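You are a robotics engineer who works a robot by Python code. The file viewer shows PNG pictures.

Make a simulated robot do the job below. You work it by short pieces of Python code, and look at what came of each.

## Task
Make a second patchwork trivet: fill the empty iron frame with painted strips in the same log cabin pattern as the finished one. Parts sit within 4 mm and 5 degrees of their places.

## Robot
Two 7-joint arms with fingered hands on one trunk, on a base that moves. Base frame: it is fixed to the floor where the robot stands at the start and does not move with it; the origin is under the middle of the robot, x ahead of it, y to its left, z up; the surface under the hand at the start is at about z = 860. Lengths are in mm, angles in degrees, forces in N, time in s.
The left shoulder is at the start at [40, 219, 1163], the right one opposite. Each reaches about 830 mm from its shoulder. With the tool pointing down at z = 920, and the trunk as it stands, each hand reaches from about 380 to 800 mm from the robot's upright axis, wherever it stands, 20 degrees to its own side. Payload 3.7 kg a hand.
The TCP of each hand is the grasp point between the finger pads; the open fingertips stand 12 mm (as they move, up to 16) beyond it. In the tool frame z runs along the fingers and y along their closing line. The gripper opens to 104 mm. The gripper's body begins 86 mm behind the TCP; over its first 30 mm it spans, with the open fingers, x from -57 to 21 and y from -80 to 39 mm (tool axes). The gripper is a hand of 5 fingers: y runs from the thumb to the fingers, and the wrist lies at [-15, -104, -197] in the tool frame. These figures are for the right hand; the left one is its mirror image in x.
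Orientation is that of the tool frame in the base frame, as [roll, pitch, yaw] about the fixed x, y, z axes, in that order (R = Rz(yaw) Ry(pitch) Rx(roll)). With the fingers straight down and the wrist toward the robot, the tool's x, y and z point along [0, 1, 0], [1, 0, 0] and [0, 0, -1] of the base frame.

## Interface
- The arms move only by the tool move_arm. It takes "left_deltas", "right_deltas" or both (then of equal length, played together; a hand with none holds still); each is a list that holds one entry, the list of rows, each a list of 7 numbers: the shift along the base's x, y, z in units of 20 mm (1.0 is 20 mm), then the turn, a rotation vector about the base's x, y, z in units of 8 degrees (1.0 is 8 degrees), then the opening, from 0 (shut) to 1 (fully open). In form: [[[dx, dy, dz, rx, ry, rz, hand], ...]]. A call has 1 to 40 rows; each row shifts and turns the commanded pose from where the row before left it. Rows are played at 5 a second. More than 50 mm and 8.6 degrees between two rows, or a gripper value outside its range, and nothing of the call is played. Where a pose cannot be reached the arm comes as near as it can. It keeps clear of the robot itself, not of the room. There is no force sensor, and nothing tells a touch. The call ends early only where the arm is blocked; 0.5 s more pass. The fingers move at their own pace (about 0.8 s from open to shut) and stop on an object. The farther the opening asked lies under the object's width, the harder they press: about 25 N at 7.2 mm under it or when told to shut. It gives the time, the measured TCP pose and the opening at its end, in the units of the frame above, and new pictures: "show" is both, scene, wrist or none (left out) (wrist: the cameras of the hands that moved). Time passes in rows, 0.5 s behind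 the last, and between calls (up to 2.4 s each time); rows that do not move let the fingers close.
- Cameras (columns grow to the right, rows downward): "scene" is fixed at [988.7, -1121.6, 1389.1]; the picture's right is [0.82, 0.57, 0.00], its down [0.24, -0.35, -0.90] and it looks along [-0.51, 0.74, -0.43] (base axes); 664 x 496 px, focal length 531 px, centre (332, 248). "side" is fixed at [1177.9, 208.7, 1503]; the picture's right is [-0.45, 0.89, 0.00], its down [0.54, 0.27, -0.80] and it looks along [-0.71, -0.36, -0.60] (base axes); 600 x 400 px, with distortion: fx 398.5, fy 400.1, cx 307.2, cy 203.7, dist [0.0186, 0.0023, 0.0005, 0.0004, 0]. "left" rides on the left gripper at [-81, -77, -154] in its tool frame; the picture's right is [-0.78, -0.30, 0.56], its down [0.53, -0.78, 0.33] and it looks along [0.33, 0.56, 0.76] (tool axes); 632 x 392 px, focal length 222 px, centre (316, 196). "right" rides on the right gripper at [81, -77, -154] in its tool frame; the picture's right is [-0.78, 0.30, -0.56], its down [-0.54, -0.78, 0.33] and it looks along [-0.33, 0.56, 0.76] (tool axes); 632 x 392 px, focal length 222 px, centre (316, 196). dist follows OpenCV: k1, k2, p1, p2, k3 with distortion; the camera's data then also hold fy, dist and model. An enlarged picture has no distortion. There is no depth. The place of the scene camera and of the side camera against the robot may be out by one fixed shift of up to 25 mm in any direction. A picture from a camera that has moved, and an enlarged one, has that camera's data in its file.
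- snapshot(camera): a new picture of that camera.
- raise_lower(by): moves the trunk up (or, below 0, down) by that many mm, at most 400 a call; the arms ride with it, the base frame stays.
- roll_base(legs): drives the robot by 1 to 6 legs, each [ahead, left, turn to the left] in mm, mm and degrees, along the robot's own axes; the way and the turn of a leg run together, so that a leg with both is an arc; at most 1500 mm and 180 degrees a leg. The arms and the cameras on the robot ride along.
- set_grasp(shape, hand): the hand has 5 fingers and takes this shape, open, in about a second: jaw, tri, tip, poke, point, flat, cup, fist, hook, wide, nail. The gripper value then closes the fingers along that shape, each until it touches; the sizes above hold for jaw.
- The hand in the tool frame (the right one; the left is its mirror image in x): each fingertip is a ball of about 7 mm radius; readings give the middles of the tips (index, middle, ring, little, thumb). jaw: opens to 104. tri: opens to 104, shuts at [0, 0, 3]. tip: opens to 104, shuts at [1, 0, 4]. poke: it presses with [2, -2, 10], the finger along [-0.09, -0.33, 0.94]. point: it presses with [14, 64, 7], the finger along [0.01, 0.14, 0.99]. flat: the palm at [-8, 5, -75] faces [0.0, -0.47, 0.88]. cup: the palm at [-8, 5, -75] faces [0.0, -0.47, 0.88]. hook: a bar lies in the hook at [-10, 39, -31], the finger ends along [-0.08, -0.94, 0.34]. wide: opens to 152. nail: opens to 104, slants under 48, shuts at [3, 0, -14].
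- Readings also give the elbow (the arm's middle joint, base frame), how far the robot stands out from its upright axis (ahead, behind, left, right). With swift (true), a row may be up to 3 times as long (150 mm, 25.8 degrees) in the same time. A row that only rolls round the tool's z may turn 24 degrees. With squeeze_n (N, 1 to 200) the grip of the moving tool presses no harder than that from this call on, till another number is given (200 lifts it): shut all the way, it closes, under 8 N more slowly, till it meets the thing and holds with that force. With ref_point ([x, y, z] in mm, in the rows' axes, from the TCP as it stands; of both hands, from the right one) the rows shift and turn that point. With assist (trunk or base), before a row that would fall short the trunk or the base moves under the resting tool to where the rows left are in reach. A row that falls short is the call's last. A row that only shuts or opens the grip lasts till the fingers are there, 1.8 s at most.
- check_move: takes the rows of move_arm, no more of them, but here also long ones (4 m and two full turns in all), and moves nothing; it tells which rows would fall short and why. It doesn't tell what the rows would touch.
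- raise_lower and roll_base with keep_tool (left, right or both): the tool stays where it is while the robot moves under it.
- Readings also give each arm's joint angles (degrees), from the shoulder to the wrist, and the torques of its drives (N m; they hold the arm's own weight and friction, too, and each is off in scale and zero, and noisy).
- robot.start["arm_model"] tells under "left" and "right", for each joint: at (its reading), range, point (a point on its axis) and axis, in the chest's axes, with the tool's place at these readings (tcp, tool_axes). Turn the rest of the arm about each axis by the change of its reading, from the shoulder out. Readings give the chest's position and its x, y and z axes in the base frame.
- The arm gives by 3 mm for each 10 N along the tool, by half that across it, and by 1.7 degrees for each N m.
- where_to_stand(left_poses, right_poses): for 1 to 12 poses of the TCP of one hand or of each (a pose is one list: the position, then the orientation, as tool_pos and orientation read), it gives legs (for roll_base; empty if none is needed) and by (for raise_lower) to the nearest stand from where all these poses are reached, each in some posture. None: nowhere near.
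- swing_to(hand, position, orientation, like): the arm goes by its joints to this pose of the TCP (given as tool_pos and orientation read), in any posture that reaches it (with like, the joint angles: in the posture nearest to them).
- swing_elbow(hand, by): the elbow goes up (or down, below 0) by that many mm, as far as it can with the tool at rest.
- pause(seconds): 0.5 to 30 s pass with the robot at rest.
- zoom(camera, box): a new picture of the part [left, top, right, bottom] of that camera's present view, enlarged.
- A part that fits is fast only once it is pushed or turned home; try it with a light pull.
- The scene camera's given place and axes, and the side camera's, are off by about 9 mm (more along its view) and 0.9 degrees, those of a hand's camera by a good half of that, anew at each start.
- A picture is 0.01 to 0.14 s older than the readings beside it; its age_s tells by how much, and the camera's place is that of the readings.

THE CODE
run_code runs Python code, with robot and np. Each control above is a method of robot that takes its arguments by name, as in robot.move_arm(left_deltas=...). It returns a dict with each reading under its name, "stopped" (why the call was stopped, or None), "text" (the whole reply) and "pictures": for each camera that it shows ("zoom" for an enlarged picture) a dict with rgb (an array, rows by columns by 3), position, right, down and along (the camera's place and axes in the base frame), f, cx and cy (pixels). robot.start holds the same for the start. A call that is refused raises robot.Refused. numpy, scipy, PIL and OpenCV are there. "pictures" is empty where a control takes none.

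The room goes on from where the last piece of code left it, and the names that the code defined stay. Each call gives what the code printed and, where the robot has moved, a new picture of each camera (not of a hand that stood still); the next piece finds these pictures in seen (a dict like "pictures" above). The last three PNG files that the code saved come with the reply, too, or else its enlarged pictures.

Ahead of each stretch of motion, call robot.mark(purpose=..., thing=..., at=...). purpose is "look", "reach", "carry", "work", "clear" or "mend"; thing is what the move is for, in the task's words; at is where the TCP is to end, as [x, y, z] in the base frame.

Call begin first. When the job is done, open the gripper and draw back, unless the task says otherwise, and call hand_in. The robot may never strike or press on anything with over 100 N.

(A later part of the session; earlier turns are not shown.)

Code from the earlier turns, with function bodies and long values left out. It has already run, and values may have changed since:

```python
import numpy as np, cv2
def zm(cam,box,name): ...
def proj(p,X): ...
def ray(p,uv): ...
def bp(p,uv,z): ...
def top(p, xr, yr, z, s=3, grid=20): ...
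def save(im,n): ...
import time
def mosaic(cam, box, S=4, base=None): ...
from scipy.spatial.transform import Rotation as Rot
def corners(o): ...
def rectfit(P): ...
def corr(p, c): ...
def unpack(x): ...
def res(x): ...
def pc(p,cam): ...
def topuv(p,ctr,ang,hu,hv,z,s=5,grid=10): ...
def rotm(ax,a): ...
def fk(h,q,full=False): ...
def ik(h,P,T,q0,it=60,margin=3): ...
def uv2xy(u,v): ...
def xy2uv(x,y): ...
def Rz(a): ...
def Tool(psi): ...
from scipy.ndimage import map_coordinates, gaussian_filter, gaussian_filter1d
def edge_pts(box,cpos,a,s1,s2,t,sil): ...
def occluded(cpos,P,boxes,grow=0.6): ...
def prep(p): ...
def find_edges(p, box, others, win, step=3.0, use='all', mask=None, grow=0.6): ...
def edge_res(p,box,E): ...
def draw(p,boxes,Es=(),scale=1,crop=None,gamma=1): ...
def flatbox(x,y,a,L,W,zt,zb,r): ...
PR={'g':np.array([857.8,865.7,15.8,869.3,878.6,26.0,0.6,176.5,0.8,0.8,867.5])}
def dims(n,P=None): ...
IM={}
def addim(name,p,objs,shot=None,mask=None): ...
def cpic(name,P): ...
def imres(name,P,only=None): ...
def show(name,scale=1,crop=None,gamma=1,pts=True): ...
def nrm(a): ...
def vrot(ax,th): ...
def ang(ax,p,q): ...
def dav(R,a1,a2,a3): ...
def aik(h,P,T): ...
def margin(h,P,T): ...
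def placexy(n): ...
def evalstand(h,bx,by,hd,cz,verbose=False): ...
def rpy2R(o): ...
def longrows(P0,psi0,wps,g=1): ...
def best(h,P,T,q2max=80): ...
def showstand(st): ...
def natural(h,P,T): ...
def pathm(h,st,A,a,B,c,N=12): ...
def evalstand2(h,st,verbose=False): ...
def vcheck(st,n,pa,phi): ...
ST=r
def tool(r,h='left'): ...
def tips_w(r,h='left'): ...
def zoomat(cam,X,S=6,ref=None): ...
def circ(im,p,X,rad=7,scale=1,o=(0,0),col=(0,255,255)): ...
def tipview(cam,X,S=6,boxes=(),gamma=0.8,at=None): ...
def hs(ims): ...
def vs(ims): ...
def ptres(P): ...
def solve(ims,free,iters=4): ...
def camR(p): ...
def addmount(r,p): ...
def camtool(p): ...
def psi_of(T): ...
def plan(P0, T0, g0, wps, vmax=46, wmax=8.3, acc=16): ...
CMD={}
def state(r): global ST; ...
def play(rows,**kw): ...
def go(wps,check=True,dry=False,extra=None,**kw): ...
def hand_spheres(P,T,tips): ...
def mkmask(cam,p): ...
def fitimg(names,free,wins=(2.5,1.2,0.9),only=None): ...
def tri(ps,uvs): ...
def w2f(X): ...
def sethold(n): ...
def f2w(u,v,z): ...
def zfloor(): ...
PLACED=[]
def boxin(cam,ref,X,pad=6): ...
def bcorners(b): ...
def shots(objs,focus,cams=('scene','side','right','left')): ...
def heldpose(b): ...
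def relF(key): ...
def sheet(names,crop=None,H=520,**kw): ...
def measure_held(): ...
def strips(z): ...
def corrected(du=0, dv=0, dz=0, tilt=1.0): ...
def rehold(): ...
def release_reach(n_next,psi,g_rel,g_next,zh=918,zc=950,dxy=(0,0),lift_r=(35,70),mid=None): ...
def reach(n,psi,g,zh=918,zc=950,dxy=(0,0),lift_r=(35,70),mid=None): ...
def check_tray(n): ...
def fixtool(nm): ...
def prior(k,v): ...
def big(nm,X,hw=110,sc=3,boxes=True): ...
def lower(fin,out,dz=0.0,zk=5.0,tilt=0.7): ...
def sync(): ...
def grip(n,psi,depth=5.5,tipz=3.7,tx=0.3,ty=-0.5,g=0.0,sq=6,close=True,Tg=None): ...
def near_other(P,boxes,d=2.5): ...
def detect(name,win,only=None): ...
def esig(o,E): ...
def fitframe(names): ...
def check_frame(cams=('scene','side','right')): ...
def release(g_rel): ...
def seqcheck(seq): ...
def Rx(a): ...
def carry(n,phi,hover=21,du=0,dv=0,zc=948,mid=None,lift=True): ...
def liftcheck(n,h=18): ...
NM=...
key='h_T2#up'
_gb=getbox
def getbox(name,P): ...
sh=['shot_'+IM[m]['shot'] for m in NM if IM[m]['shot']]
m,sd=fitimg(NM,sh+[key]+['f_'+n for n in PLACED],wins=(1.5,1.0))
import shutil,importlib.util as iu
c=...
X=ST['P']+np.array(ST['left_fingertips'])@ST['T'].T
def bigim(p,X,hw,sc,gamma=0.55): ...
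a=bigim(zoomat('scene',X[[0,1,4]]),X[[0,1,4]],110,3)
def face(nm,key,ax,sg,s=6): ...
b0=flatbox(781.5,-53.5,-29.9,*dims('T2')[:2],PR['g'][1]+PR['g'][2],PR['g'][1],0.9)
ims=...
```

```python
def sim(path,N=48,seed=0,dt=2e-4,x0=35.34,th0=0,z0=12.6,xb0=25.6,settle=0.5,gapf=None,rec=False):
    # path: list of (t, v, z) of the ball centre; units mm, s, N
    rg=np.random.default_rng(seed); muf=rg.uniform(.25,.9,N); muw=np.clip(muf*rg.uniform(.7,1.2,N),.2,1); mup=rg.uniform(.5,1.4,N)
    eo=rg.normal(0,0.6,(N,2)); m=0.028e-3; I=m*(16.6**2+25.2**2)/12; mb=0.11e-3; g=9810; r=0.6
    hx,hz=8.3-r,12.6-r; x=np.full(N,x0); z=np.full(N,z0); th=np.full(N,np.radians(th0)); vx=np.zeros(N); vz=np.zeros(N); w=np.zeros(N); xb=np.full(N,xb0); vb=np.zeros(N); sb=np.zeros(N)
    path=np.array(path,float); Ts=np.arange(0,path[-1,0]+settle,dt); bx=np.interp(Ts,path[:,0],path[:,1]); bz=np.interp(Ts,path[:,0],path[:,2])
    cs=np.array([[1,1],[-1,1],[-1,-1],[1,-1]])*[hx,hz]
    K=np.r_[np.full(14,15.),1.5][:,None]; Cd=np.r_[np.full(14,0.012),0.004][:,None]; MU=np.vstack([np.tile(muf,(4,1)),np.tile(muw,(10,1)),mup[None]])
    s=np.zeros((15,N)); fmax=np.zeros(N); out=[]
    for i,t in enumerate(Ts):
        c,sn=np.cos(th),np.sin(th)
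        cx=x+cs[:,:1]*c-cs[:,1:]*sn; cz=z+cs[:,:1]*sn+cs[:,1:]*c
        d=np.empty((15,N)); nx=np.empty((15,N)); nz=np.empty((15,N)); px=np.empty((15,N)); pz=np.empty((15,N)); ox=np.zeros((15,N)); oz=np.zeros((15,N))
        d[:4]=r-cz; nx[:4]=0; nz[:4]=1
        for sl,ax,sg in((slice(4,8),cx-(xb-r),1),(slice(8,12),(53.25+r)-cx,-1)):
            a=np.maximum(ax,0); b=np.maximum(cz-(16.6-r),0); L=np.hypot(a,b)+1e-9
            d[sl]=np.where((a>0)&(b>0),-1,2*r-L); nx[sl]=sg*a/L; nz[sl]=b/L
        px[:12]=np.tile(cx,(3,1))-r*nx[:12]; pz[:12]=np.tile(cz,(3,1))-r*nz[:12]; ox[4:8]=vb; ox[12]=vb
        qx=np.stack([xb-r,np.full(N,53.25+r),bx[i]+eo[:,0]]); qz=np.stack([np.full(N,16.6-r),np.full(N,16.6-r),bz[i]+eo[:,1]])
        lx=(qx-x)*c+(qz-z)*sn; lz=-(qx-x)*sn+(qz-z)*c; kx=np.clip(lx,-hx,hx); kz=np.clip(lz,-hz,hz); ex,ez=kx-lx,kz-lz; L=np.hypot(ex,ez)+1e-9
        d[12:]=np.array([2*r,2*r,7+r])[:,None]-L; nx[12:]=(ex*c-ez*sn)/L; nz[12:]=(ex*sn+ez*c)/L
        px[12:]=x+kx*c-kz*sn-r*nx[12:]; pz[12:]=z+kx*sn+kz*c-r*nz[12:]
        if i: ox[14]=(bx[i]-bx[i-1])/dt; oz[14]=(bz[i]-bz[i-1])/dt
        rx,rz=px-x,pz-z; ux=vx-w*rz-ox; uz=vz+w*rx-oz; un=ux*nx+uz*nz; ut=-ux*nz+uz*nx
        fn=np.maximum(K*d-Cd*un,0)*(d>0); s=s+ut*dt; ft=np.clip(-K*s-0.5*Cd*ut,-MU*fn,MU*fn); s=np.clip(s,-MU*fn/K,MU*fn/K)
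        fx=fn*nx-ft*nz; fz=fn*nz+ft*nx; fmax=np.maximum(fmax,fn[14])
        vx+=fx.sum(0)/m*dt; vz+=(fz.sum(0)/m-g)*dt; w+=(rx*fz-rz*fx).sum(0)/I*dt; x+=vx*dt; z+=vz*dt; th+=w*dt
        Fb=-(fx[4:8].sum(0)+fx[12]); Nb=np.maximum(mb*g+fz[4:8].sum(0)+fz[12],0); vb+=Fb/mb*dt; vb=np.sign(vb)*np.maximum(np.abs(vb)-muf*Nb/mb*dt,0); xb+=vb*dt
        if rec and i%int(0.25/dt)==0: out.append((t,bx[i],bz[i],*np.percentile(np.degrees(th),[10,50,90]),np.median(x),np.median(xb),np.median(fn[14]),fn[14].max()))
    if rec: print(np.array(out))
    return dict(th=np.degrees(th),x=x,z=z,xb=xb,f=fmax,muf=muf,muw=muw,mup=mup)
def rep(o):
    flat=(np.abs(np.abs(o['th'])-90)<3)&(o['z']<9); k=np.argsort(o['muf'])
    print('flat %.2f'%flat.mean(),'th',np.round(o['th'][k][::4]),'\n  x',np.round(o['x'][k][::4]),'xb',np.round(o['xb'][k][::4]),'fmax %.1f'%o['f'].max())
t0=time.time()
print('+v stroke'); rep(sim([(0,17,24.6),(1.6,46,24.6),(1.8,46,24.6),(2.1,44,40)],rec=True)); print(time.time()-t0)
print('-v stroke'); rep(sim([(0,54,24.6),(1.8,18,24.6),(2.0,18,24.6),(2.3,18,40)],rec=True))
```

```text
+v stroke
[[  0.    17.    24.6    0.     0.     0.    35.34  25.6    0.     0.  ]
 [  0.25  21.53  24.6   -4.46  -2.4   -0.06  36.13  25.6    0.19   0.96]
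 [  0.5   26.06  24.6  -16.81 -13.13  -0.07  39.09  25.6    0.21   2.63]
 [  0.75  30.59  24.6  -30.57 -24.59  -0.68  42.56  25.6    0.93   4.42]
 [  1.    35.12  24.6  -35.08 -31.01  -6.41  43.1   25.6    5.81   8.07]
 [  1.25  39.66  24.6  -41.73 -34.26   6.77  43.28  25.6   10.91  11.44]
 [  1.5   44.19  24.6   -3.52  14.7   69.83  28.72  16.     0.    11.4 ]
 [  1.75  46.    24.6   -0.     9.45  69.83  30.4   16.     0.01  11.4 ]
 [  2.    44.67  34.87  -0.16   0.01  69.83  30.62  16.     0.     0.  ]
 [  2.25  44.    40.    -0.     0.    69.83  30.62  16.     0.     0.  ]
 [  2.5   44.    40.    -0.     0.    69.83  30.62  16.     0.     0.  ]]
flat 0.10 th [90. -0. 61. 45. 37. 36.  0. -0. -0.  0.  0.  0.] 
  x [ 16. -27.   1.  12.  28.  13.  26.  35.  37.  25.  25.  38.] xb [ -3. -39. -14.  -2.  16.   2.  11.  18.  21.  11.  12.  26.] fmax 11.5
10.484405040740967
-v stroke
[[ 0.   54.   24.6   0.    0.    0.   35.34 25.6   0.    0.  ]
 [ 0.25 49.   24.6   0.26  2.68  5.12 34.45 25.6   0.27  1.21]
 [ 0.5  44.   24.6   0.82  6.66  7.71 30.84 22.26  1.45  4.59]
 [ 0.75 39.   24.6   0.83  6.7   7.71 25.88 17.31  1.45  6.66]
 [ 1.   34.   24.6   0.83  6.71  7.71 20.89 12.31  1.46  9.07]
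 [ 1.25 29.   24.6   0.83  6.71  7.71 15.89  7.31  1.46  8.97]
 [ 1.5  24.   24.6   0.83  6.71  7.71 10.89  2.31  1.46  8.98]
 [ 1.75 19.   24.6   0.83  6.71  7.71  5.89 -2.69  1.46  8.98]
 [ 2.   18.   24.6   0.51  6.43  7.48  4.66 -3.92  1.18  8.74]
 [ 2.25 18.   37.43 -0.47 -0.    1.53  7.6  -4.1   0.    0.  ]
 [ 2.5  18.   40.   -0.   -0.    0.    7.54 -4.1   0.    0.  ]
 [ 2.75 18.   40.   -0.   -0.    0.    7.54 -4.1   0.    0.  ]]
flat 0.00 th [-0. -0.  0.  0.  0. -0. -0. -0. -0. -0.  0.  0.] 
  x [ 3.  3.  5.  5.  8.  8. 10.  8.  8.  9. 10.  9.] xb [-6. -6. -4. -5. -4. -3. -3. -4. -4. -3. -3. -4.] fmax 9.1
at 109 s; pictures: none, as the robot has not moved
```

```python
print('slide'); o=sim([(0,54,24.8),(1.5,32.5,24.8),(1.7,32.5,24.8),(2.0,38,25)],settle=0.3); rep(o); print('T2 centre',np.percentile(o['x'],[0,10,50,90,100]),'block',np.percentile(o['xb'],[0,10,50,90,100]))
x0=18.8
for rise,ln in((4.5,17),(6,17),(6,20),(7.5,20),(3,20)):
    xs=x0-8.3-7; p=[(0,xs-3,24.8),(0.2,xs,24.8)]+[(0.2+1.0*s,xs+ln*s,24.8+rise*np.sin(np.pi/2*min(1,s*1.15))) for s in np.linspace(0.1,1,10)]+[(1.5,xs+ln,45)]
    print('tip',rise,ln); rep(sim(p,x0=x0,xb0=x0-8.4,settle=0.3))
```

```text
slide
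flat 0.00 th [-0.  0. -0. -0. -0.  0. -0. 18. -0.  0.  0. -0.] 
  x [17. 17. 19. 18. 22. 21. 23. 26. 20. 22. 22. 21.] xb [ 9.  9. 10. 10. 11. 11. 12. 15. 10. 12. 12. 11.] fmax 8.8
T2 centre [16.66 17.42 20.8  22.9  27.62] block [ 8.35  9.06 10.75 12.76 15.76]
tip 4.5 17
flat 1.00 th [-90. -90. -90. -90. -90. -90. -90. -90. -90. -90. -90. -90.] 
  x [40. 40. 40. 41. 41. 40. 40. 40. 40. 40. 40. 40.] xb [10. 10. 10. 10. 10. 10. 10. 10. 10. 10. 10. 10.] fmax 1.2
tip 6 17
flat 1.00 th [-90. -90. -90. -90. -90. -90. -90. -90. -90. -90. -90. -90.] 
  x [41. 41. 40. 40. 41. 41. 40. 40. 40. 40. 40. 40.] xb [10. 10. 10. 10. 10. 10. 10. 10. 10. 10. 10. 10.] fmax 0.4
tip 6 20
flat 1.00 th [-90. -90. -90. -90. -90. -90. -90. -90. -90. -90. -90. -90.] 
  x [41. 40. 40. 40. 41. 41. 40. 40. 40. 40. 40. 40.] xb [10. 10. 10. 10. 10. 10. 10. 10. 10. 10. 10. 10.] fmax 0.4
tip 7.5 20
flat 1.00 th [-90. -90. -90. -90. -90. -90. -90. -90. -90. -90. -90. -90.] 
  x [41. 41. 40. 40. 41. 41. 40. 40. 40. 40. 40. 40.] xb [10. 10. 10. 10. 10. 10. 10. 10. 10. 10. 10. 10.] fmax 0.4
tip 3 20
flat 0.90 th [  0.   0. -90. -90. -90. -90. -90. -90. -90. -90. -90. -90.] 
  x [32. 32. 41. 40. 41. 40. 40. 40. 40. 40. 40. 40.] xb [10. 10. 10. 10. 10. 10. 10. 10. 10. 10. 10. 10.] fmax 3.1
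at 109 s; pictures: none, as the robot has not moved
```

```python
sync()
TIPS36=np.array([[-9,24.9,3.9],[9,25.1,4.2],[0,-25.3,3.0]])
def tooltip(T,tipl,fuvz): return f2w(fuvz[0],fuvz[1],zfloor()+fuvz[2])-T@np.array(tipl)
Tm=Tool(PR['F'][2]-90)@Rx(-3)
Pa=tooltip(Tm,TIPS36[2],(-0.6,43.64+7+4,39))
robot.mark(purpose='mend',thing='long teal strip, standing on its narrow side',at=Pa.round().tolist())
Tmid=Tool(PR['F'][2])@Rx(-2)
r=go([dict(p=(CMD['P']+Pa)/2+[0,0,16],T=Tmid,g=0.345,r=200),dict(p=Pa,T=Tm)],squeeze_n=5)
def look(cams=('scene','side','right','left'),extra=(),wins=(2.5,1.5,1.0),pts=False):
    objs=['F','F0','Q']+list(extra)+['f_'+m for m in PLACED]
    names=shots(objs,['F'],cams); sh=['shot_'+IM[m]['shot'] for m in names if IM[m]['shot']]
    for m in names: detect(m,3.0,['F','F0','Q'])
    solve(names,sh,3)
    m,sd=fitimg(names,sh+list(extra)+['f_'+m for m in PLACED],wins=wins)
    for n in PLACED: print('  ',n,relF('f_'+n)[[0,1,3]])
    for k in extra: print('  ',k,w2f(PR[k][:3])-[0,0,zfloor()],round(PR[k][3]-PR['F'][2],2),PR[k][4:])
    if 'left' in cams:
        fixtool(names[-1]); print('tips',(w2f(ST['P']+np.array(ST['left_fingertips'])@ST['T'].T)-[0,0,zfloor()])[[0,1,4]])
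    save(sheet(names,pts=pts),'a'); return names
NM=look(extra=['h_T2#up'])
```

```text
26 rows
t 115.0 stopped None | TCP [ 400.12 -538.54  908.45] psi -112.73 | err [ 0.9   0.94 -1.26] [ 0.29 -0.01 -0.24] | read [-1.62 -0.56  0.05] gap 35.6
  q [101.0, 25.3, -116.4, 101.3, 102.4, -27.5, -8.8] elbow [521.9, -173.6, 1209.9] chest z 1165.4
  tips [[-8.9, 25.3, 4.2], [8.0, 25.6, 4.2], [25.4, -6.7, -54.7], [36.0, -8.2, -59.6], [0.0, -24.9, 3.2]]
   R [ 0.73 -0.5   1.1 ]
   Y1 [-0.09  0.48  0.12]
   Y2 [ 0.71 -0.11  0.35]
   T1 [ 0.74 -0.42  0.31]
   B2 [-0.46  0.73 -0.05]
   h_T2#up [-2.67 35.37 12.48] 0.57 [0.25 0.14]
TCP fitted [ 400.15 -538.19  908.62] err [ 0.94  1.28 -1.09] [ 0.22  0.05 -0.28]
tips [[-9.26  5.64 39.34]
 [ 7.64  5.26 39.29]
 [-0.12 55.78 37.79]]
at 115 s; pictures: scene, left, side, a.png
```

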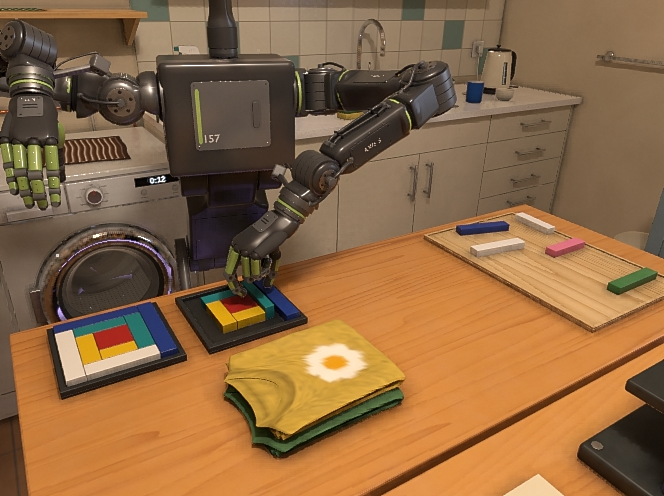

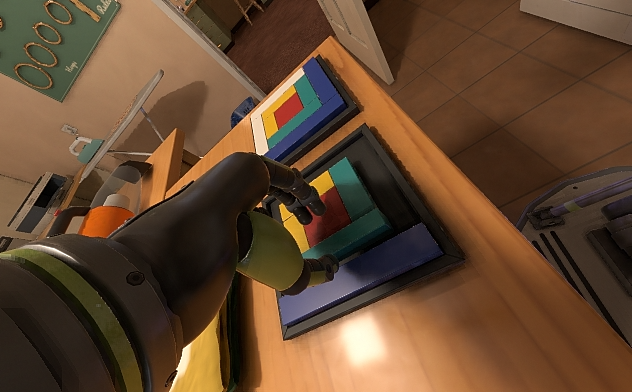

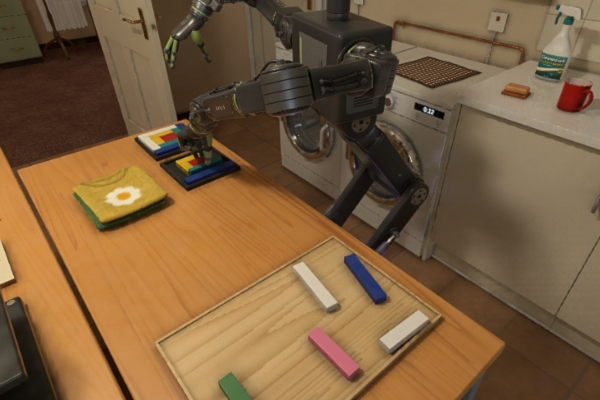

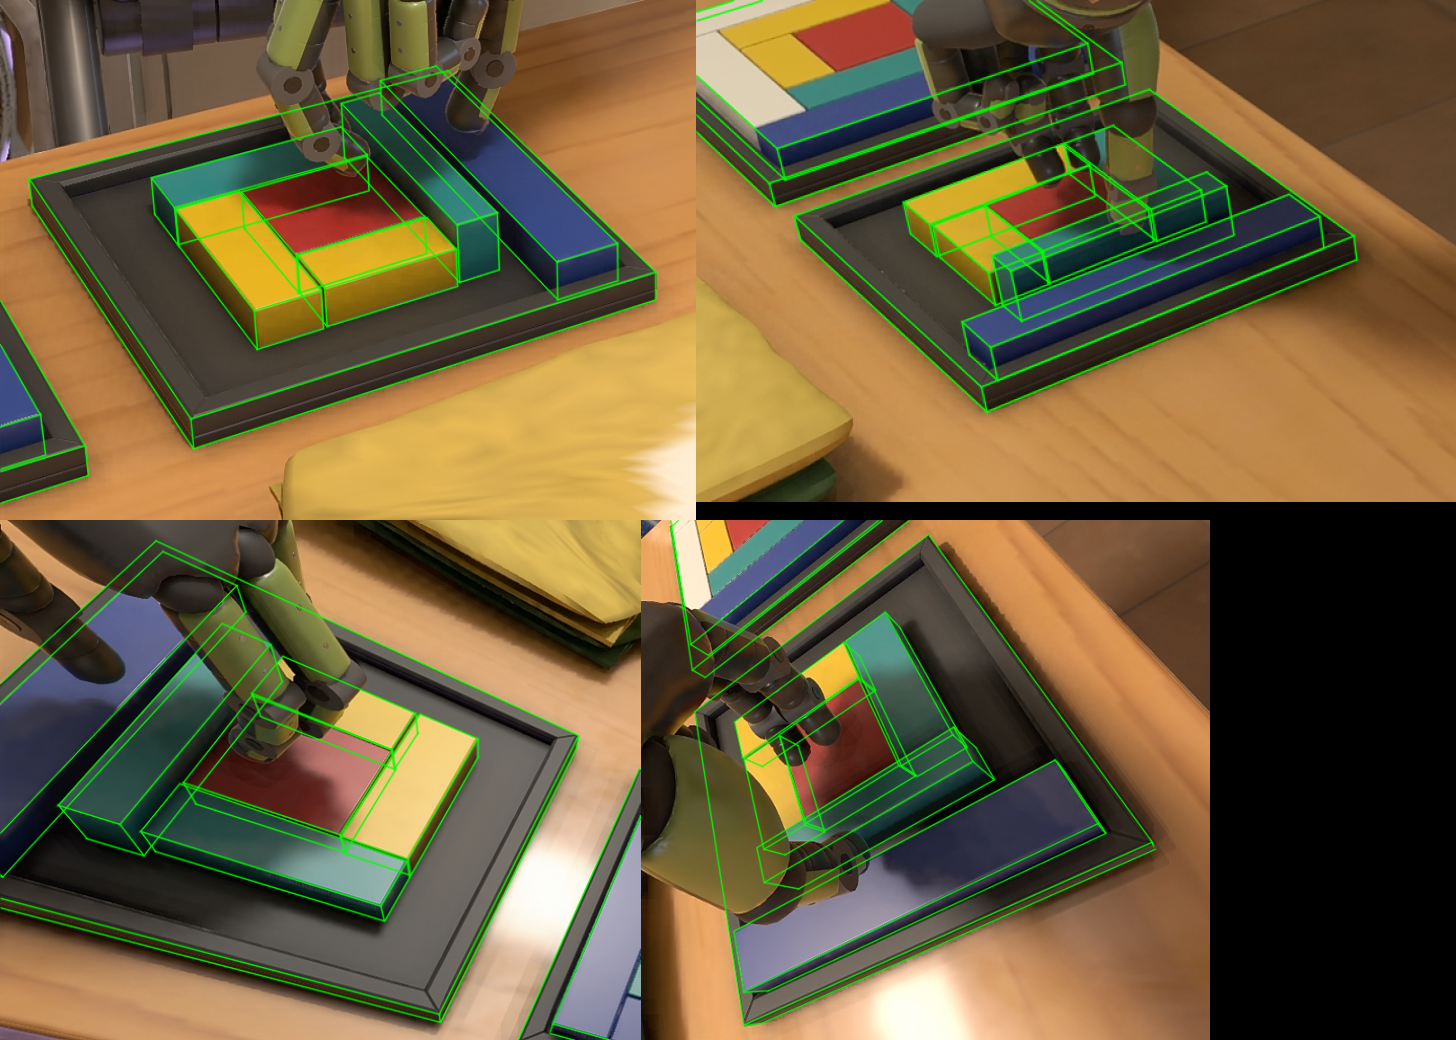

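```python
def tipnow(i): return (w2f(ST['P']+np.array(ST['left_fingertips'])@ST['T'].T)-[0,0,zfloor()])[i].reshape(-1,3).mean(0)
RF=Rz(PR['F'][2])
def tippath(cur,pts,name,purpose='mend'):
    # pts: (u,v,z,speed,corner) of the tip that now is at cur; the hand only shifts
    wps=[dict(p=CMD['P']+RF@(np.array(p[:3])-cur),v=p[3],r=p[4]) for p in pts]
    robot.mark(purpose=purpose,thing=name,at=wps[-1]['p'].round().tolist())
    return go(wps)
cur=tipnow(4)
r=tippath(cur,[(-0.6,55,24.5,6,2.5),(-0.6,44,24.2,3.5,3),(-0.6,32.0,24.0,3.5,1)],'long teal strip, standing on its narrow side')
d=-17.0
for k in('f_R','f_Y1','f_Y2','f_T1'): PR[k][:2]+=RF[:2,1]*d
PR['h_T2#up'][:2]+=RF[:2,1]*(d-1.5)
NM=look(extra=['h_T2#up'],wins=(4,3,2,1.0))
```

```text
9 rows
t 117.2 stopped None | TCP [ 389.44 -559.09  895.91] psi -112.84 | err [-0.23  2.17 -0.  ] [ 0.43 -0.08 -0.35] | read [ 1.06 -1.81 -0.61] gap 35.4
  q [99.8, 20.5, -117.2, 97.3, 102.4, -25.9, -7.7] elbow [517.4, -200.5, 1208.0] chest z 1164.9
  tips [[-8.9, 25.3, 4.2], [8.0, 25.6, 4.2], [25.4, -6.7, -54.7], [36.0, -8.2, -59.6], [0.0, -24.9, 3.2]]
   R [  0.8  -15.16   0.49]
   Y1 [  0.39 -15.69  -0.69]
   Y2 [  0.77 -14.28   0.26]
   T1 [  0.79 -15.02   0.35]
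   B2 [1.04 0.66 0.18]
   h_T2#up [-1.95 19.35 12.  ] 1.01 [15.93 -0.34]
TCP fitted [ 390.6  -560.9   895.19] err [ 0.93  0.36 -0.73] [ 0.27 -0.12 -0.31]
tips [[ -9.4  -18.99  25.84]
 [  7.5  -19.38  25.84]
 [ -0.23  31.15  24.41]]
at 117 s; pictures: scene, left, side, a.png
```

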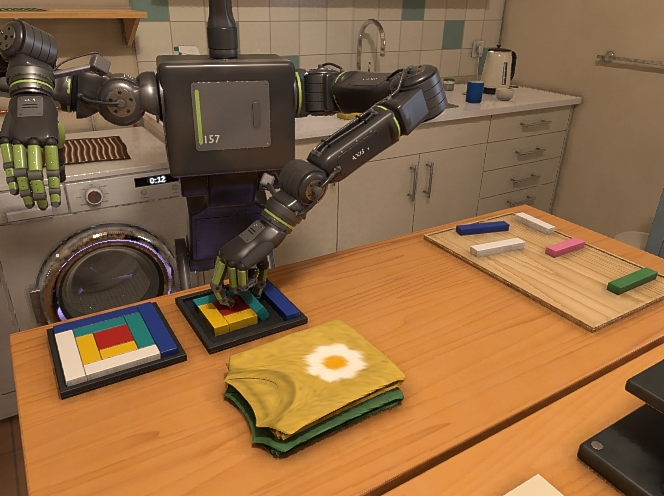

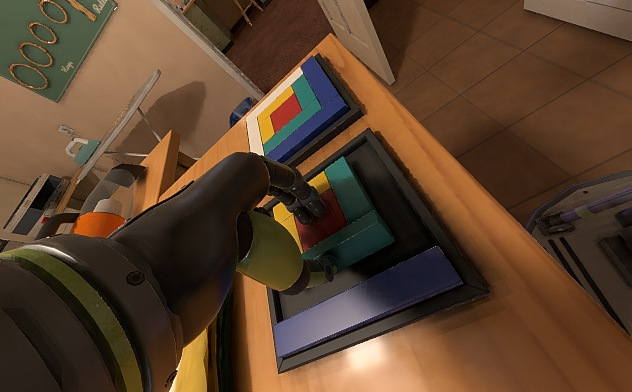

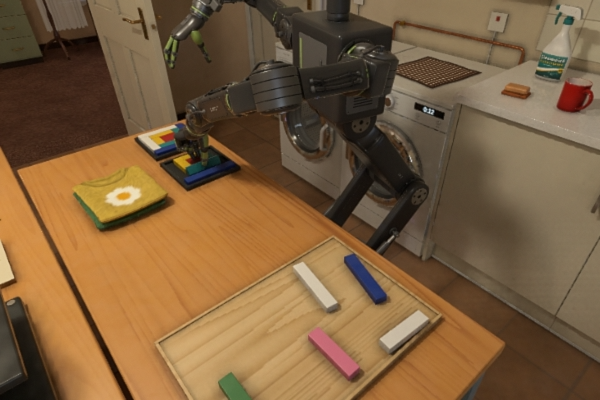

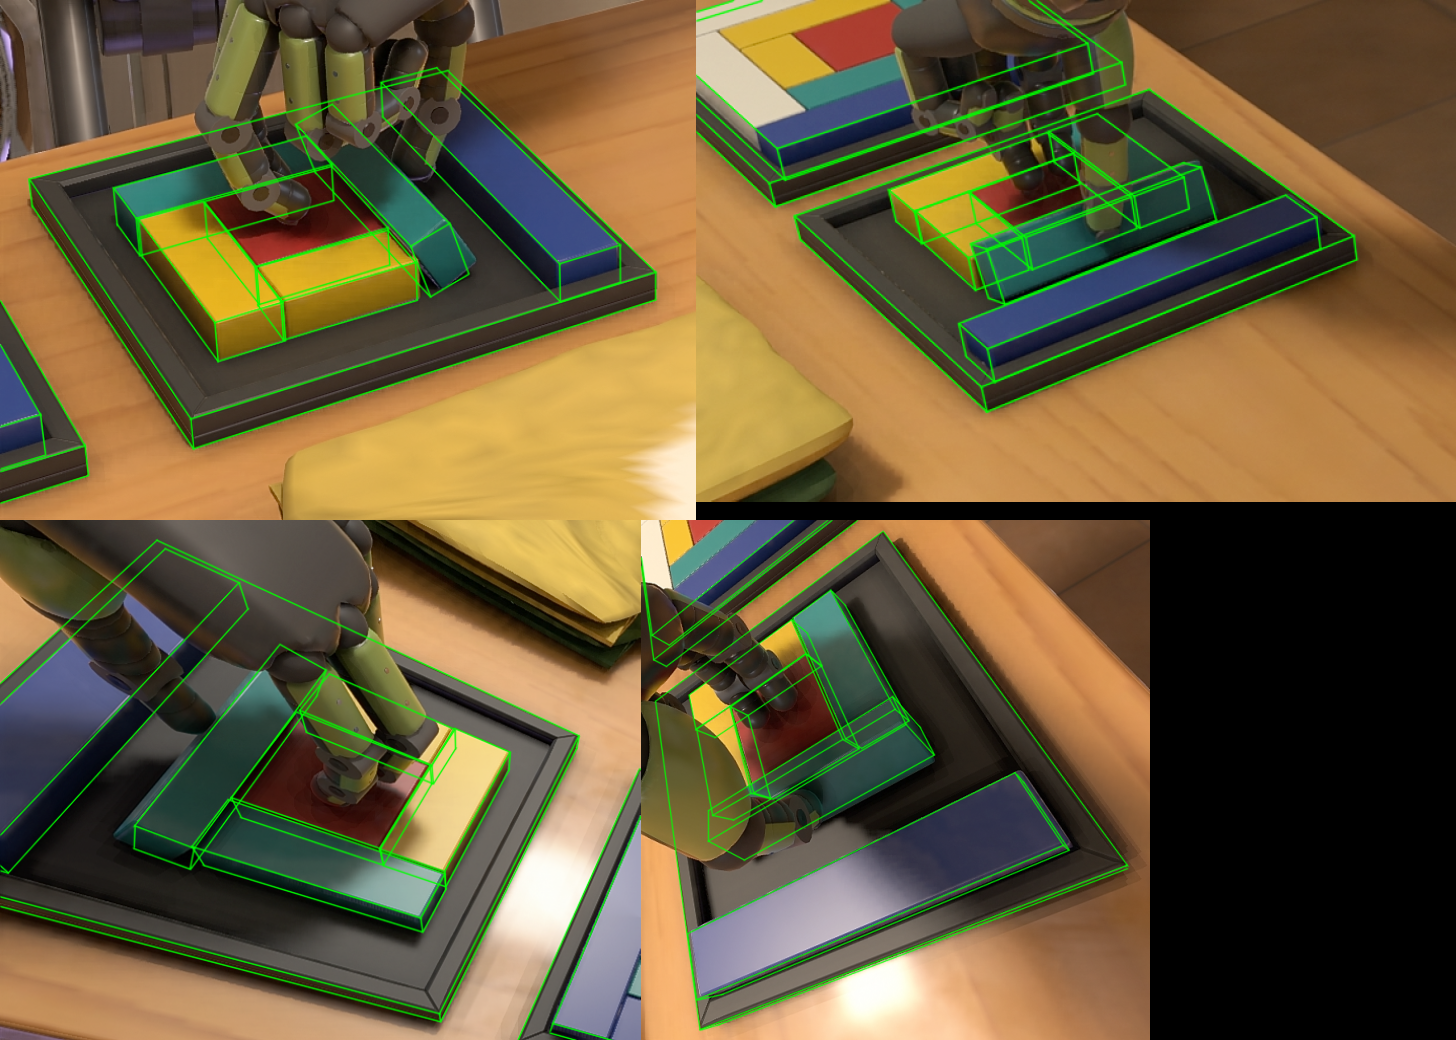

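```python
PR['f_B2']=np.r_[f2w(-0.35,2.5*PR['g'][5]+0.72,0)[:2],PR['F'][2]]
best=None
for th in(20,25,30):
    t=np.radians(th); cv=10.5+16.6*np.tan(t)+8.3*np.cos(t)-12.6*np.sin(t); cz=8.3*np.sin(t)+12.6*np.cos(t)
    PR['h_T2#up']=np.r_[f2w(-2.2,cv,zfloor()+cz),PR['F'][2]+0.5,th,0]
    m,sd=fitimg(NM,['h_T2#up'],wins=(2,1.5,1.0),only=['h_T2#up'])
    n=sum(len(E['t']) for nm in NM for o,E in IM[nm]['E'] if o=='h_T2#up'); print(th,m,n,w2f(PR['h_T2#up'][:3])-[0,0,zfloor()],PR['h_T2#up'][3]-PR['F'][2],PR['h_T2#up'][4:])
    if best is None or n>best[0]: best=(n,PR['h_T2#up'].copy())
PR['h_T2#up']=best[1]
m,sd=fitimg(NM,['f_'+n for n in PLACED],wins=(1.5,1.0))
for n in PLACED: print('  ',n,relF('f_'+n)[[0,1,3]])
print(w2f(bcorners(getbox('h_T2#up',PR)))-[0,0,zfloor()])
save(hs([show(NM[0],2,crop=[250,100,700,400],gamma=0.7,pts=False),show(NM[2],2,crop=[60,120,400,470],gamma=0.7,pts=False)]),'a')
```

```text
20 0.35338644157063587 281 [-2.01 21.33 14.51] 0.35585996271587206 [28.5   0.08]
25 0.3500646933390087 285 [-2.   21.36 14.53] 0.39265615095774464 [28.79  0.05]
30 0.35274722771942046 287 [-2.   21.36 14.53] 0.3912595584014227 [28.77  0.05]
   R [  0.8  -15.14   0.46]
   Y1 [  0.45 -15.67  -0.42]
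   Y2 [  0.77 -14.26   0.25]
   T1 [  0.8  -15.03   0.32]
   B2 [0.99 0.66 0.14]
[[-53.65  19.78  -0.46]
 [-53.54   7.65  21.63]
 [-53.74  34.33   7.53]
 [-53.64  22.21  29.62]
 [ 49.63  20.51  -0.55]
 [ 49.74   8.38  21.54]
 [ 49.54  35.06   7.44]
 [ 49.64  22.93  29.53]]
at 117 s; pictures: a.png
```

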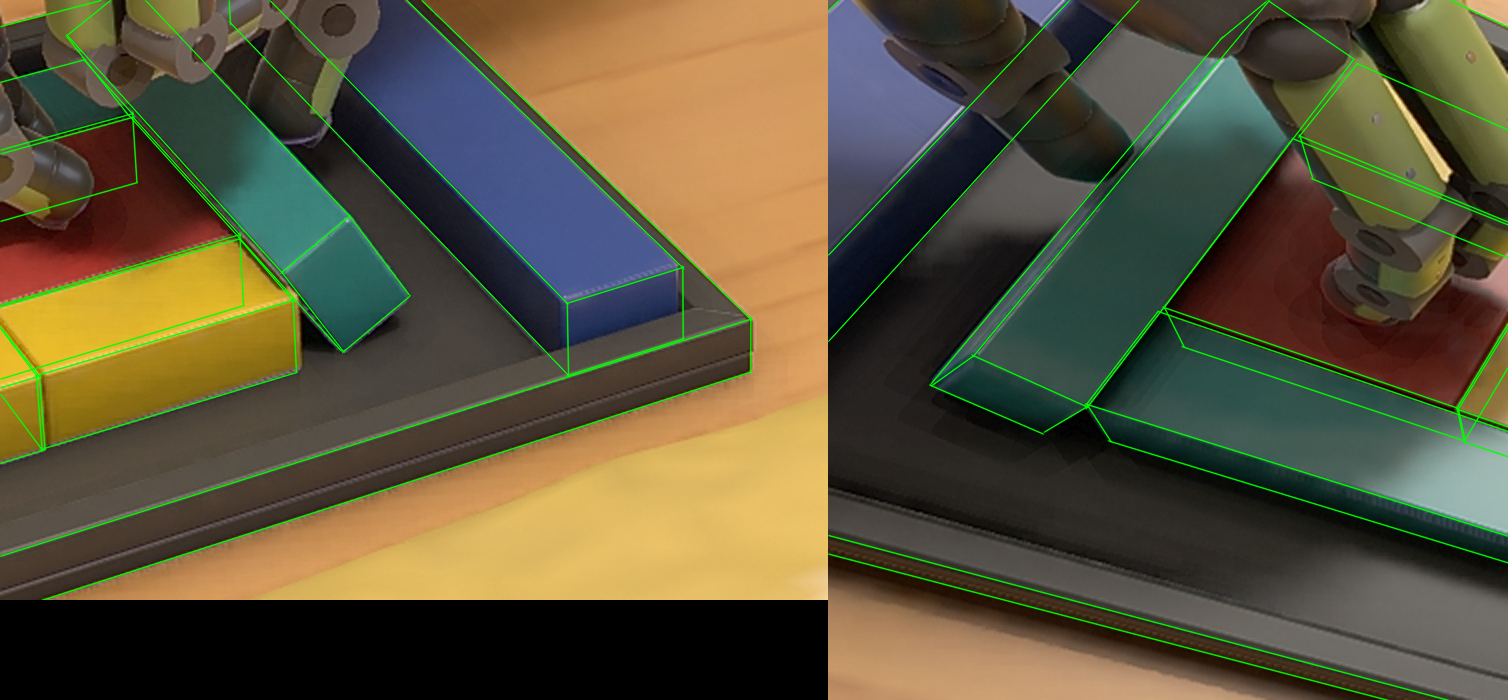

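```python
def sim2(ts,PX,PZ,par,x0,z0,th0,xb0,dt=2.5e-4,settle=0.3,rec=False,xmin=-2.1):
    muf,muw,mup,kb,ex_,ez_=par; N=len(muf); PX=np.broadcast_to(np.array(PX,float).reshape(len(ts),-1),(len(ts),N))+ex_; PZ=np.broadcast_to(np.array(PZ,float).reshape(len(ts),-1),(len(ts),N))+ez_
    m=0.028e-3; I=m*(16.6**2+25.2**2)/12; mb=0.085e-3; g=9810; r=0.5
    hx,hz=8.3-r,12.6-r; x=np.full(N,x0); z=np.full(N,z0); th=np.full(N,np.radians(th0)); vx=np.zeros(N); vz=np.zeros(N); w=np.zeros(N); xb=np.full(N,xb0); vb=np.zeros(N)
    cs=np.array([[1,1],[-1,1],[-1,-1],[1,-1]])*[hx,hz]
    K=np.vstack([np.full((14,N),12.),kb[None]]); Cd=np.r_[np.full(14,0.01),0.004][:,None]; MU=np.vstack([np.tile(muf,(4,1)),np.tile(muw,(10,1)),mup[None]])
    s=np.zeros((15,N)); fmax=np.zeros(N); out=[]; d=np.empty((15,N)); nx=np.zeros((15,N)); nz=np.ones((15,N)); px=np.empty((15,N)); pz=np.empty((15,N)); ox=np.zeros((15,N)); oz=np.zeros((15,N)); rr=np.array([2*r,2*r,7+r])[:,None]
    for i,t in enumerate(np.arange(0,ts[-1]+settle,dt)):
        k=min(np.searchsorted(ts,t,'right')-1,len(ts)-2); a=min((t-ts[k])/(ts[k+1]-ts[k]),1); mv=(t<ts[-1])/(ts[k+1]-ts[k])
        bx=PX[k]+a*(PX[k+1]-PX[k]); bz=PZ[k]+a*(PZ[k+1]-PZ[k]); ox[14]=(PX[k+1]-PX[k])*mv; oz[14]=(PZ[k+1]-PZ[k])*mv
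        c,sn=np.cos(th),np.sin(th); cx=x+cs[:,:1]*c-cs[:,1:]*sn; cz=z+cs[:,:1]*sn+cs[:,1:]*c; d[:4]=r-cz; b=np.maximum(cz-(16.6-r),0)
        for sl,ax,sg in((slice(4,8),cx-(xb-r),1),(slice(8,12),(53.25+r)-cx,-1)):
            a=np.maximum(ax,0); L=np.sqrt(a*a+b*b)+1e-9; d[sl]=np.where((a>0)&(b>0),-1,2*r-L); nx[sl]=sg*a/L; nz[sl]=b/L
        px[:12]=np.tile(cx,(3,1))-r*nx[:12]; pz[:12]=np.tile(cz,(3,1))-r*nz[:12]; ox[4:8]=vb; ox[12]=vb
        qx=np.stack([xb-r,np.full(N,53.25+r),bx])-x; qz=np.stack([np.full(N,16.6-r),np.full(N,16.6-r),bz])-z
        lx=qx*c+qz*sn; lz=-qx*sn+qz*c; kx=np.clip(lx,-hx,hx); kz=np.clip(lz,-hz,hz); ex,ez=kx-lx,kz-lz; L=np.sqrt(ex*ex+ez*ez)+1e-9
        d[12:]=rr-L; nx[12:]=(ex*c-ez*sn)/L; nz[12:]=(ex*sn+ez*c)/L; px[12:]=x+kx*c-kz*sn-r*nx[12:]; pz[12:]=z+kx*sn+kz*c-r*nz[12:]
        rx,rz=px-x,pz-z; ux=vx-w*rz-ox; uz=vz+w*rx-oz; un=ux*nx+uz*nz; ut=-ux*nz+uz*nx
        fn=np.maximum(K*d-Cd*un,0)*(d>0); lim=MU*fn; s+=ut*dt; ft=np.maximum(np.minimum(-K*s-0.5*Cd*ut,lim),-lim); lim/=K; s=np.maximum(np.minimum(s,lim),-lim)
        fx=fn*nx-ft*nz; fz=fn*nz+ft*nx; fmax=np.maximum(fmax,fn[14])
        vx+=fx.sum(0)/m*dt; vz+=(fz.sum(0)/m-g)*dt; w+=(rx*fz-rz*fx).sum(0)/I*dt; x+=vx*dt; z+=vz*dt; th+=w*dt
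        Fb=-(fx[4:8].sum(0)+fx[12])+12*np.maximum(xmin-xb,0); Nb=np.maximum(mb*g+fz[4:8].sum(0)+fz[12],0); vb+=Fb/mb*dt; vb=np.sign(vb)*np.maximum(np.abs(vb)-muf*Nb/mb*dt,0); xb+=vb*dt
        if rec and i%int(0.2/dt)==0: out.append((t,bx.mean(),bz.mean(),*np.percentile(np.degrees(th),[5,50,95]),np.median(x),np.median(xb),np.median(fn[14]),fn[14].max()))
    if rec: print(np.array(out))
    return dict(th=np.degrees(th),x=x,z=z,xb=xb,f=fmax)
rg=np.random.default_rng(1); N=900
par=np.array([rg.uniform(.2,1.1,N),rg.uniform(.2,1.1,N),rg.uniform(.15,1.3,N),np.exp(rg.uniform(np.log(.7),np.log(6),N)),rg.normal(0,.8,N),rg.normal(0,.7,N)])
t0=time.time(); o=sim2(np.array([0,.7,1.4]),[53,44,31.3],[24.8,24.5,24.4],par,35.37,12.6,0,25.6,settle=0.1); print(time.time()-t0)
ok=(np.abs(o['th']-28.8)<4)&(np.abs(o['x']-21.36)<1.2); print(ok.sum()); POST=par[:,ok]; print(np.percentile(POST,[5,25,50,75,95],axis=1))
```

```text
12.363813400268555
6
[[ 0.7   0.21  0.22  2.22 -1.38 -0.27]
 [ 0.74  0.24  0.29  3.2  -1.08 -0.21]
 [ 0.81  0.32  0.41  4.14 -0.35 -0.12]
 [ 0.98  0.37  0.56  4.61 -0.27 -0.05]
 [ 1.03  0.45  0.71  5.56  0.76  0.44]]
at 117 s; pictures: none, as the robot has not moved
```

```python
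def samplepar(N,rg):
    return np.array([rg.uniform(.45,1.1,N),rg.uniform(.25,1.0,N),rg.uniform(.25,1.2,N),np.exp(rg.uniform(np.log(1),np.log(5),N)),rg.normal(0.2,.6,N),rg.normal(0,.6,N)])
ts=np.array([0,.35,.7,1.05,1.4,1.6,1.8])
def evalpaths(W,M,rg):
    n=len(W); par=np.tile(samplepar(M,rg),n); Wr=np.repeat(W,M,0)
    PX=np.vstack([np.full(n*M,33.6),Wr[:,0::2].T,Wr[:,-2]]); PZ=np.vstack([np.full(n*M,24.4),Wr[:,1::2].T,np.full(n*M,36)])
    o=sim2(ts,PX,PZ,par,21.36,14.53+0.25,28.8,10.5,settle=0.15)
    flat=(np.abs(o['th']-90)<3)&(o['z']<9); return flat.reshape(n,M),{k:v.reshape(n,M) for k,v in o.items()}
mu=np.array([26.6,29,18,30,13,27.5,14,24.5,18,23.8]); sg=np.array([2,1.5,3,1.5,4,1.5,5,1,6,.5]); rg=np.random.default_rng(2)
t0=time.time()
for it in range(5):
    W=mu+sg*rg.normal(size=(60,10)); W[0]=mu; W[:,1::2]=np.maximum(W[:,1::2],23.6)
    flat,o=evalpaths(W,20,rg); sc=flat.mean(1)-0.012*o['f'].mean(1)-0.002*np.abs(o['th']-90).mean(1)+0.004*o['xb'].mean(1); k=np.argsort(-sc)[:10]
    print(it,'mean path flat',flat[0].mean(),'best',flat[k].mean(1)[:5],'f',o['f'][k].max(1)[:5],'xb',o['xb'][k].mean(1)[:5],time.time()-t0)
    mu=W[k].mean(0); sg=0.5*sg+0.5*W[k].std(0); print(mu)
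```

```text
0 mean path flat 0.05 best [0.3  0.25 0.2  0.25 0.2 ] f [19.23 11.83 11.87 20.04 11.84] xb [0.83 1.95 0.45 4.95 0.02] 21.365659713745117
[26.27 29.14 18.32 30.95 11.59 27.93 14.14 24.51 15.28 23.77]
1 mean path flat 0.0 best [0.15 0.15 0.1  0.1  0.1 ] f [21.31 25.5  23.5  17.19 21.85] xb [ 4.5   4.11  0.75 -0.37  1.52] 44.09251284599304
[26.89 29.92 18.95 31.11 10.63 27.52 12.04 24.5  15.15 23.75]
2 mean path flat 0.1 best [0.2  0.15 0.2  0.15 0.2 ] f [14.79 17.79 16.79 11.86 16.85] xb [ 0.89 -0.31 -1.2  -0.99  2.85] 66.20365524291992
[26.96 29.92 18.55 31.3  10.03 27.42 11.9  24.47 16.16 23.81]
3 mean path flat 0.1 best [0.25 0.15 0.2  0.1  0.15] f [22.06 17.68 16.11 14.67 14.08] xb [3.97 3.64 3.22 0.76 0.01] 89.20241045951843
[26.51 29.49 17.14 31.54  9.4  27.6  11.19 24.3  15.94 23.82]
4 mean path flat 0.0 best [0.1  0.2  0.1  0.05 0.05] f [22.89 17.27 16.68 12.2  14.57] xb [ 1.15  1.75  0.76  0.56 -1.02] 113.91070652008057
[26.91 30.1  17.12 32.13  8.39 28.43 12.74 24.5  14.74 23.93]
at 117 s; pictures: none, as the robot has not moved
```

```python
rg=np.random.default_rng(3); par=samplepar(200,rg)
o=sim2(np.array([0,.5,1.0,1.6,2.4,2.7]),[33.6,42,44.5,44.5,33.3,38],[24.4,30,32,8.7,8.7,8.7],par,21.36,14.78,28.8,10.5,settle=0.3)
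print({k:np.percentile(v,[0,5,50,95,100]) for k,v in o.items()})
sync()
T13=Tool(PR['F'][2]-90)@Rx(-13); TH75=np.array([0,-45,3.0])
cur=tipnow(4); Pa=CMD['P']+RF@(np.array([-1.5,39,30])-cur); Pb=tooltip(T13,TH75,(-2,44.5,33))
robot.mark(purpose='mend',thing='long teal strip, standing on its narrow side',at=Pb.round().tolist())
r=go([dict(p=Pa,v=4,r=2),dict(p=Pb,T=T13,g=0.72,v=16)])
PR['h_T2#up']=np.r_[f2w(-2.0,28.4,zfloor()+12.6),PR['F'][2]+0.4,0,0]
NM=look(extra=['h_T2#up'],wins=(3,2,1.0))
```

```text
{'th': array([-0.01, -0.01, -0.  ,  0.  ,  0.  ]), 'x': array([17.17, 17.68, 18.74, 19.37, 19.88]), 'z': array([12.59, 12.59, 12.59, 12.59, 12.59]), 'xb': array([ 8.84,  9.37, 10.43, 10.5 , 10.5 ]), 'f': array([0.25, 0.32, 0.84, 1.53, 3.67])}
7 rows
t 119.1 stopped None | TCP [ 386.97 -566.18  912.52] psi -112.44 | err [-0.15 -1.18  0.09] [-0.19 -0.06  0.09] | read [-0.67  0.78  1.18] gap 76.1
  q [97.1, 26.3, -114.9, 101.5, 99.4, -17.5, -8.9] elbow [526.4, -173.4, 1191.2] chest z 1164.9
  tips [[-9.4, 44.1, 4.2], [8.2, 45.0, 3.5], [25.4, -6.7, -54.7], [36.0, -8.2, -59.6], [0.1, -45.1, 3.2]]
   R [  0.9  -14.63   0.28]
   Y1 [  0.57 -14.33   0.57]
   Y2 [  0.83 -14.2    0.26]
   T1 [  0.7  -14.76   0.52]
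   B2 [ 0.88  0.6  -0.01]
   h_T2#up [-1.91 28.38 12.5 ] 0.32 [0.05 0.12]
TCP fitted [ 387.9  -565.11  911.76] err [ 0.77 -0.12 -0.67] [-0.18  0.04  0.14]
tips [[-10.53 -42.41  51.34]
 [  7.07 -43.08  52.24]
 [ -1.24  44.69  31.97]]
at 119 s; pictures: scene, left, side, a.png
```

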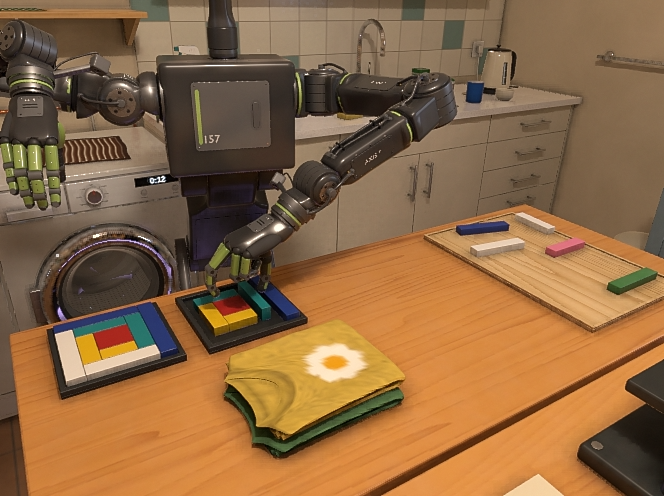

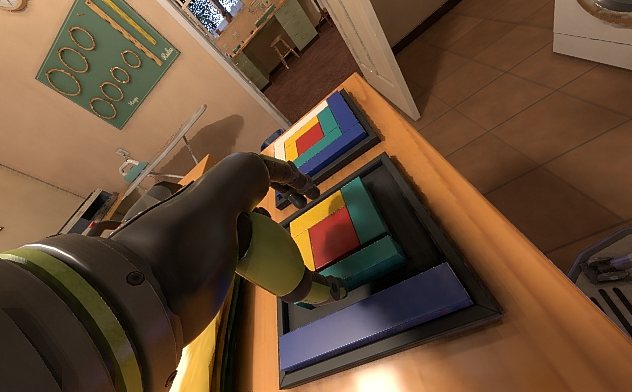

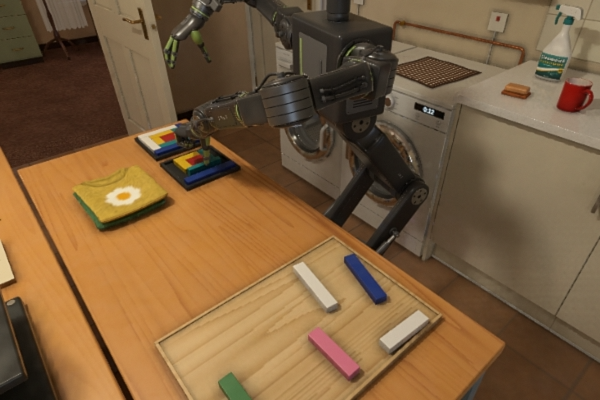

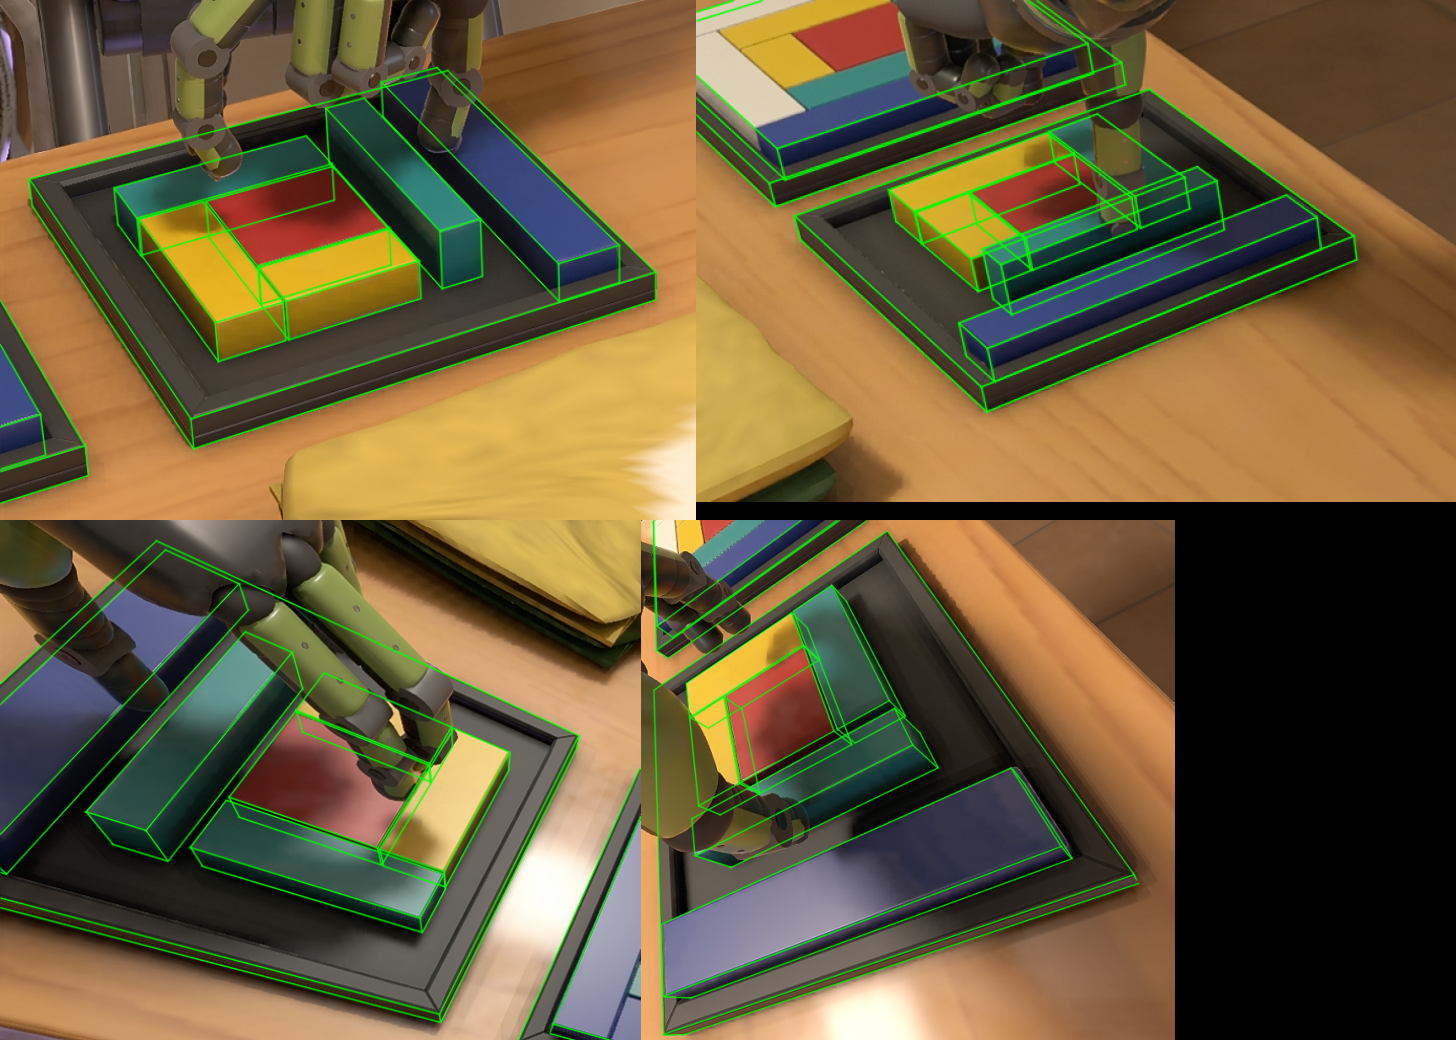

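```python
cur=tipnow(4)
r=tippath(cur,[(-3.9,44.4,27,5,2),(-3.9,44.2,9.0,6,1.2),(-1.0,32.3,9.0,3,1)],'long teal strip, standing on its narrow side')
PR['h_T2#up']=np.r_[f2w(0,18.5,zfloor()+12.6),PR['F'][2]+0.4,0,0]
PR['f_B2']=np.r_[f2w(-0.35,2.5*PR['g'][5]+0.72,0)[:2],PR['F'][2]]
NM=look(extra=['h_T2#up'],wins=(2,1.5,1.0))
```

```text
9 rows
t 121.2 stopped None | TCP [ 380.37 -576.47  889.09] psi -112.40 | err [-2.23  0.07 -0.37] [-0.03 -0.11  0.12] | read [0.93 0.87 0.31] gap 76.5
  q [95.9, 23.0, -117.2, 98.7, 98.7, -14.7, -8.1] elbow [522.9, -190.9, 1179.6] chest z 1160.3
  tips [[-9.4, 44.1, 4.2], [8.2, 45.0, 3.5], [25.4, -6.7, -54.7], [36.0, -8.2, -59.6], [0.3, -46.3, 3.4]]
   R [  0.82 -17.33   1.23]
   Y1 [  0.66 -16.62   0.56]
   Y2 [  1.02 -16.05  -0.81]
   T1 [  0.85 -11.22   0.92]
   B2 [-0.22  0.68 -0.03]
   h_T2#up [-1.59 17.13 12.48] 0.73 [0.12 0.46]
TCP fitted [ 382.58 -576.49  889.17] err [-0.03  0.04 -0.28] [-0.12 -0.05  0.14]
tips [[-11.11 -54.96  28.67]
 [  6.49 -55.64  29.58]
 [ -1.59  33.29   8.99]]
at 121 s; pictures: scene, left, side, a.png
```

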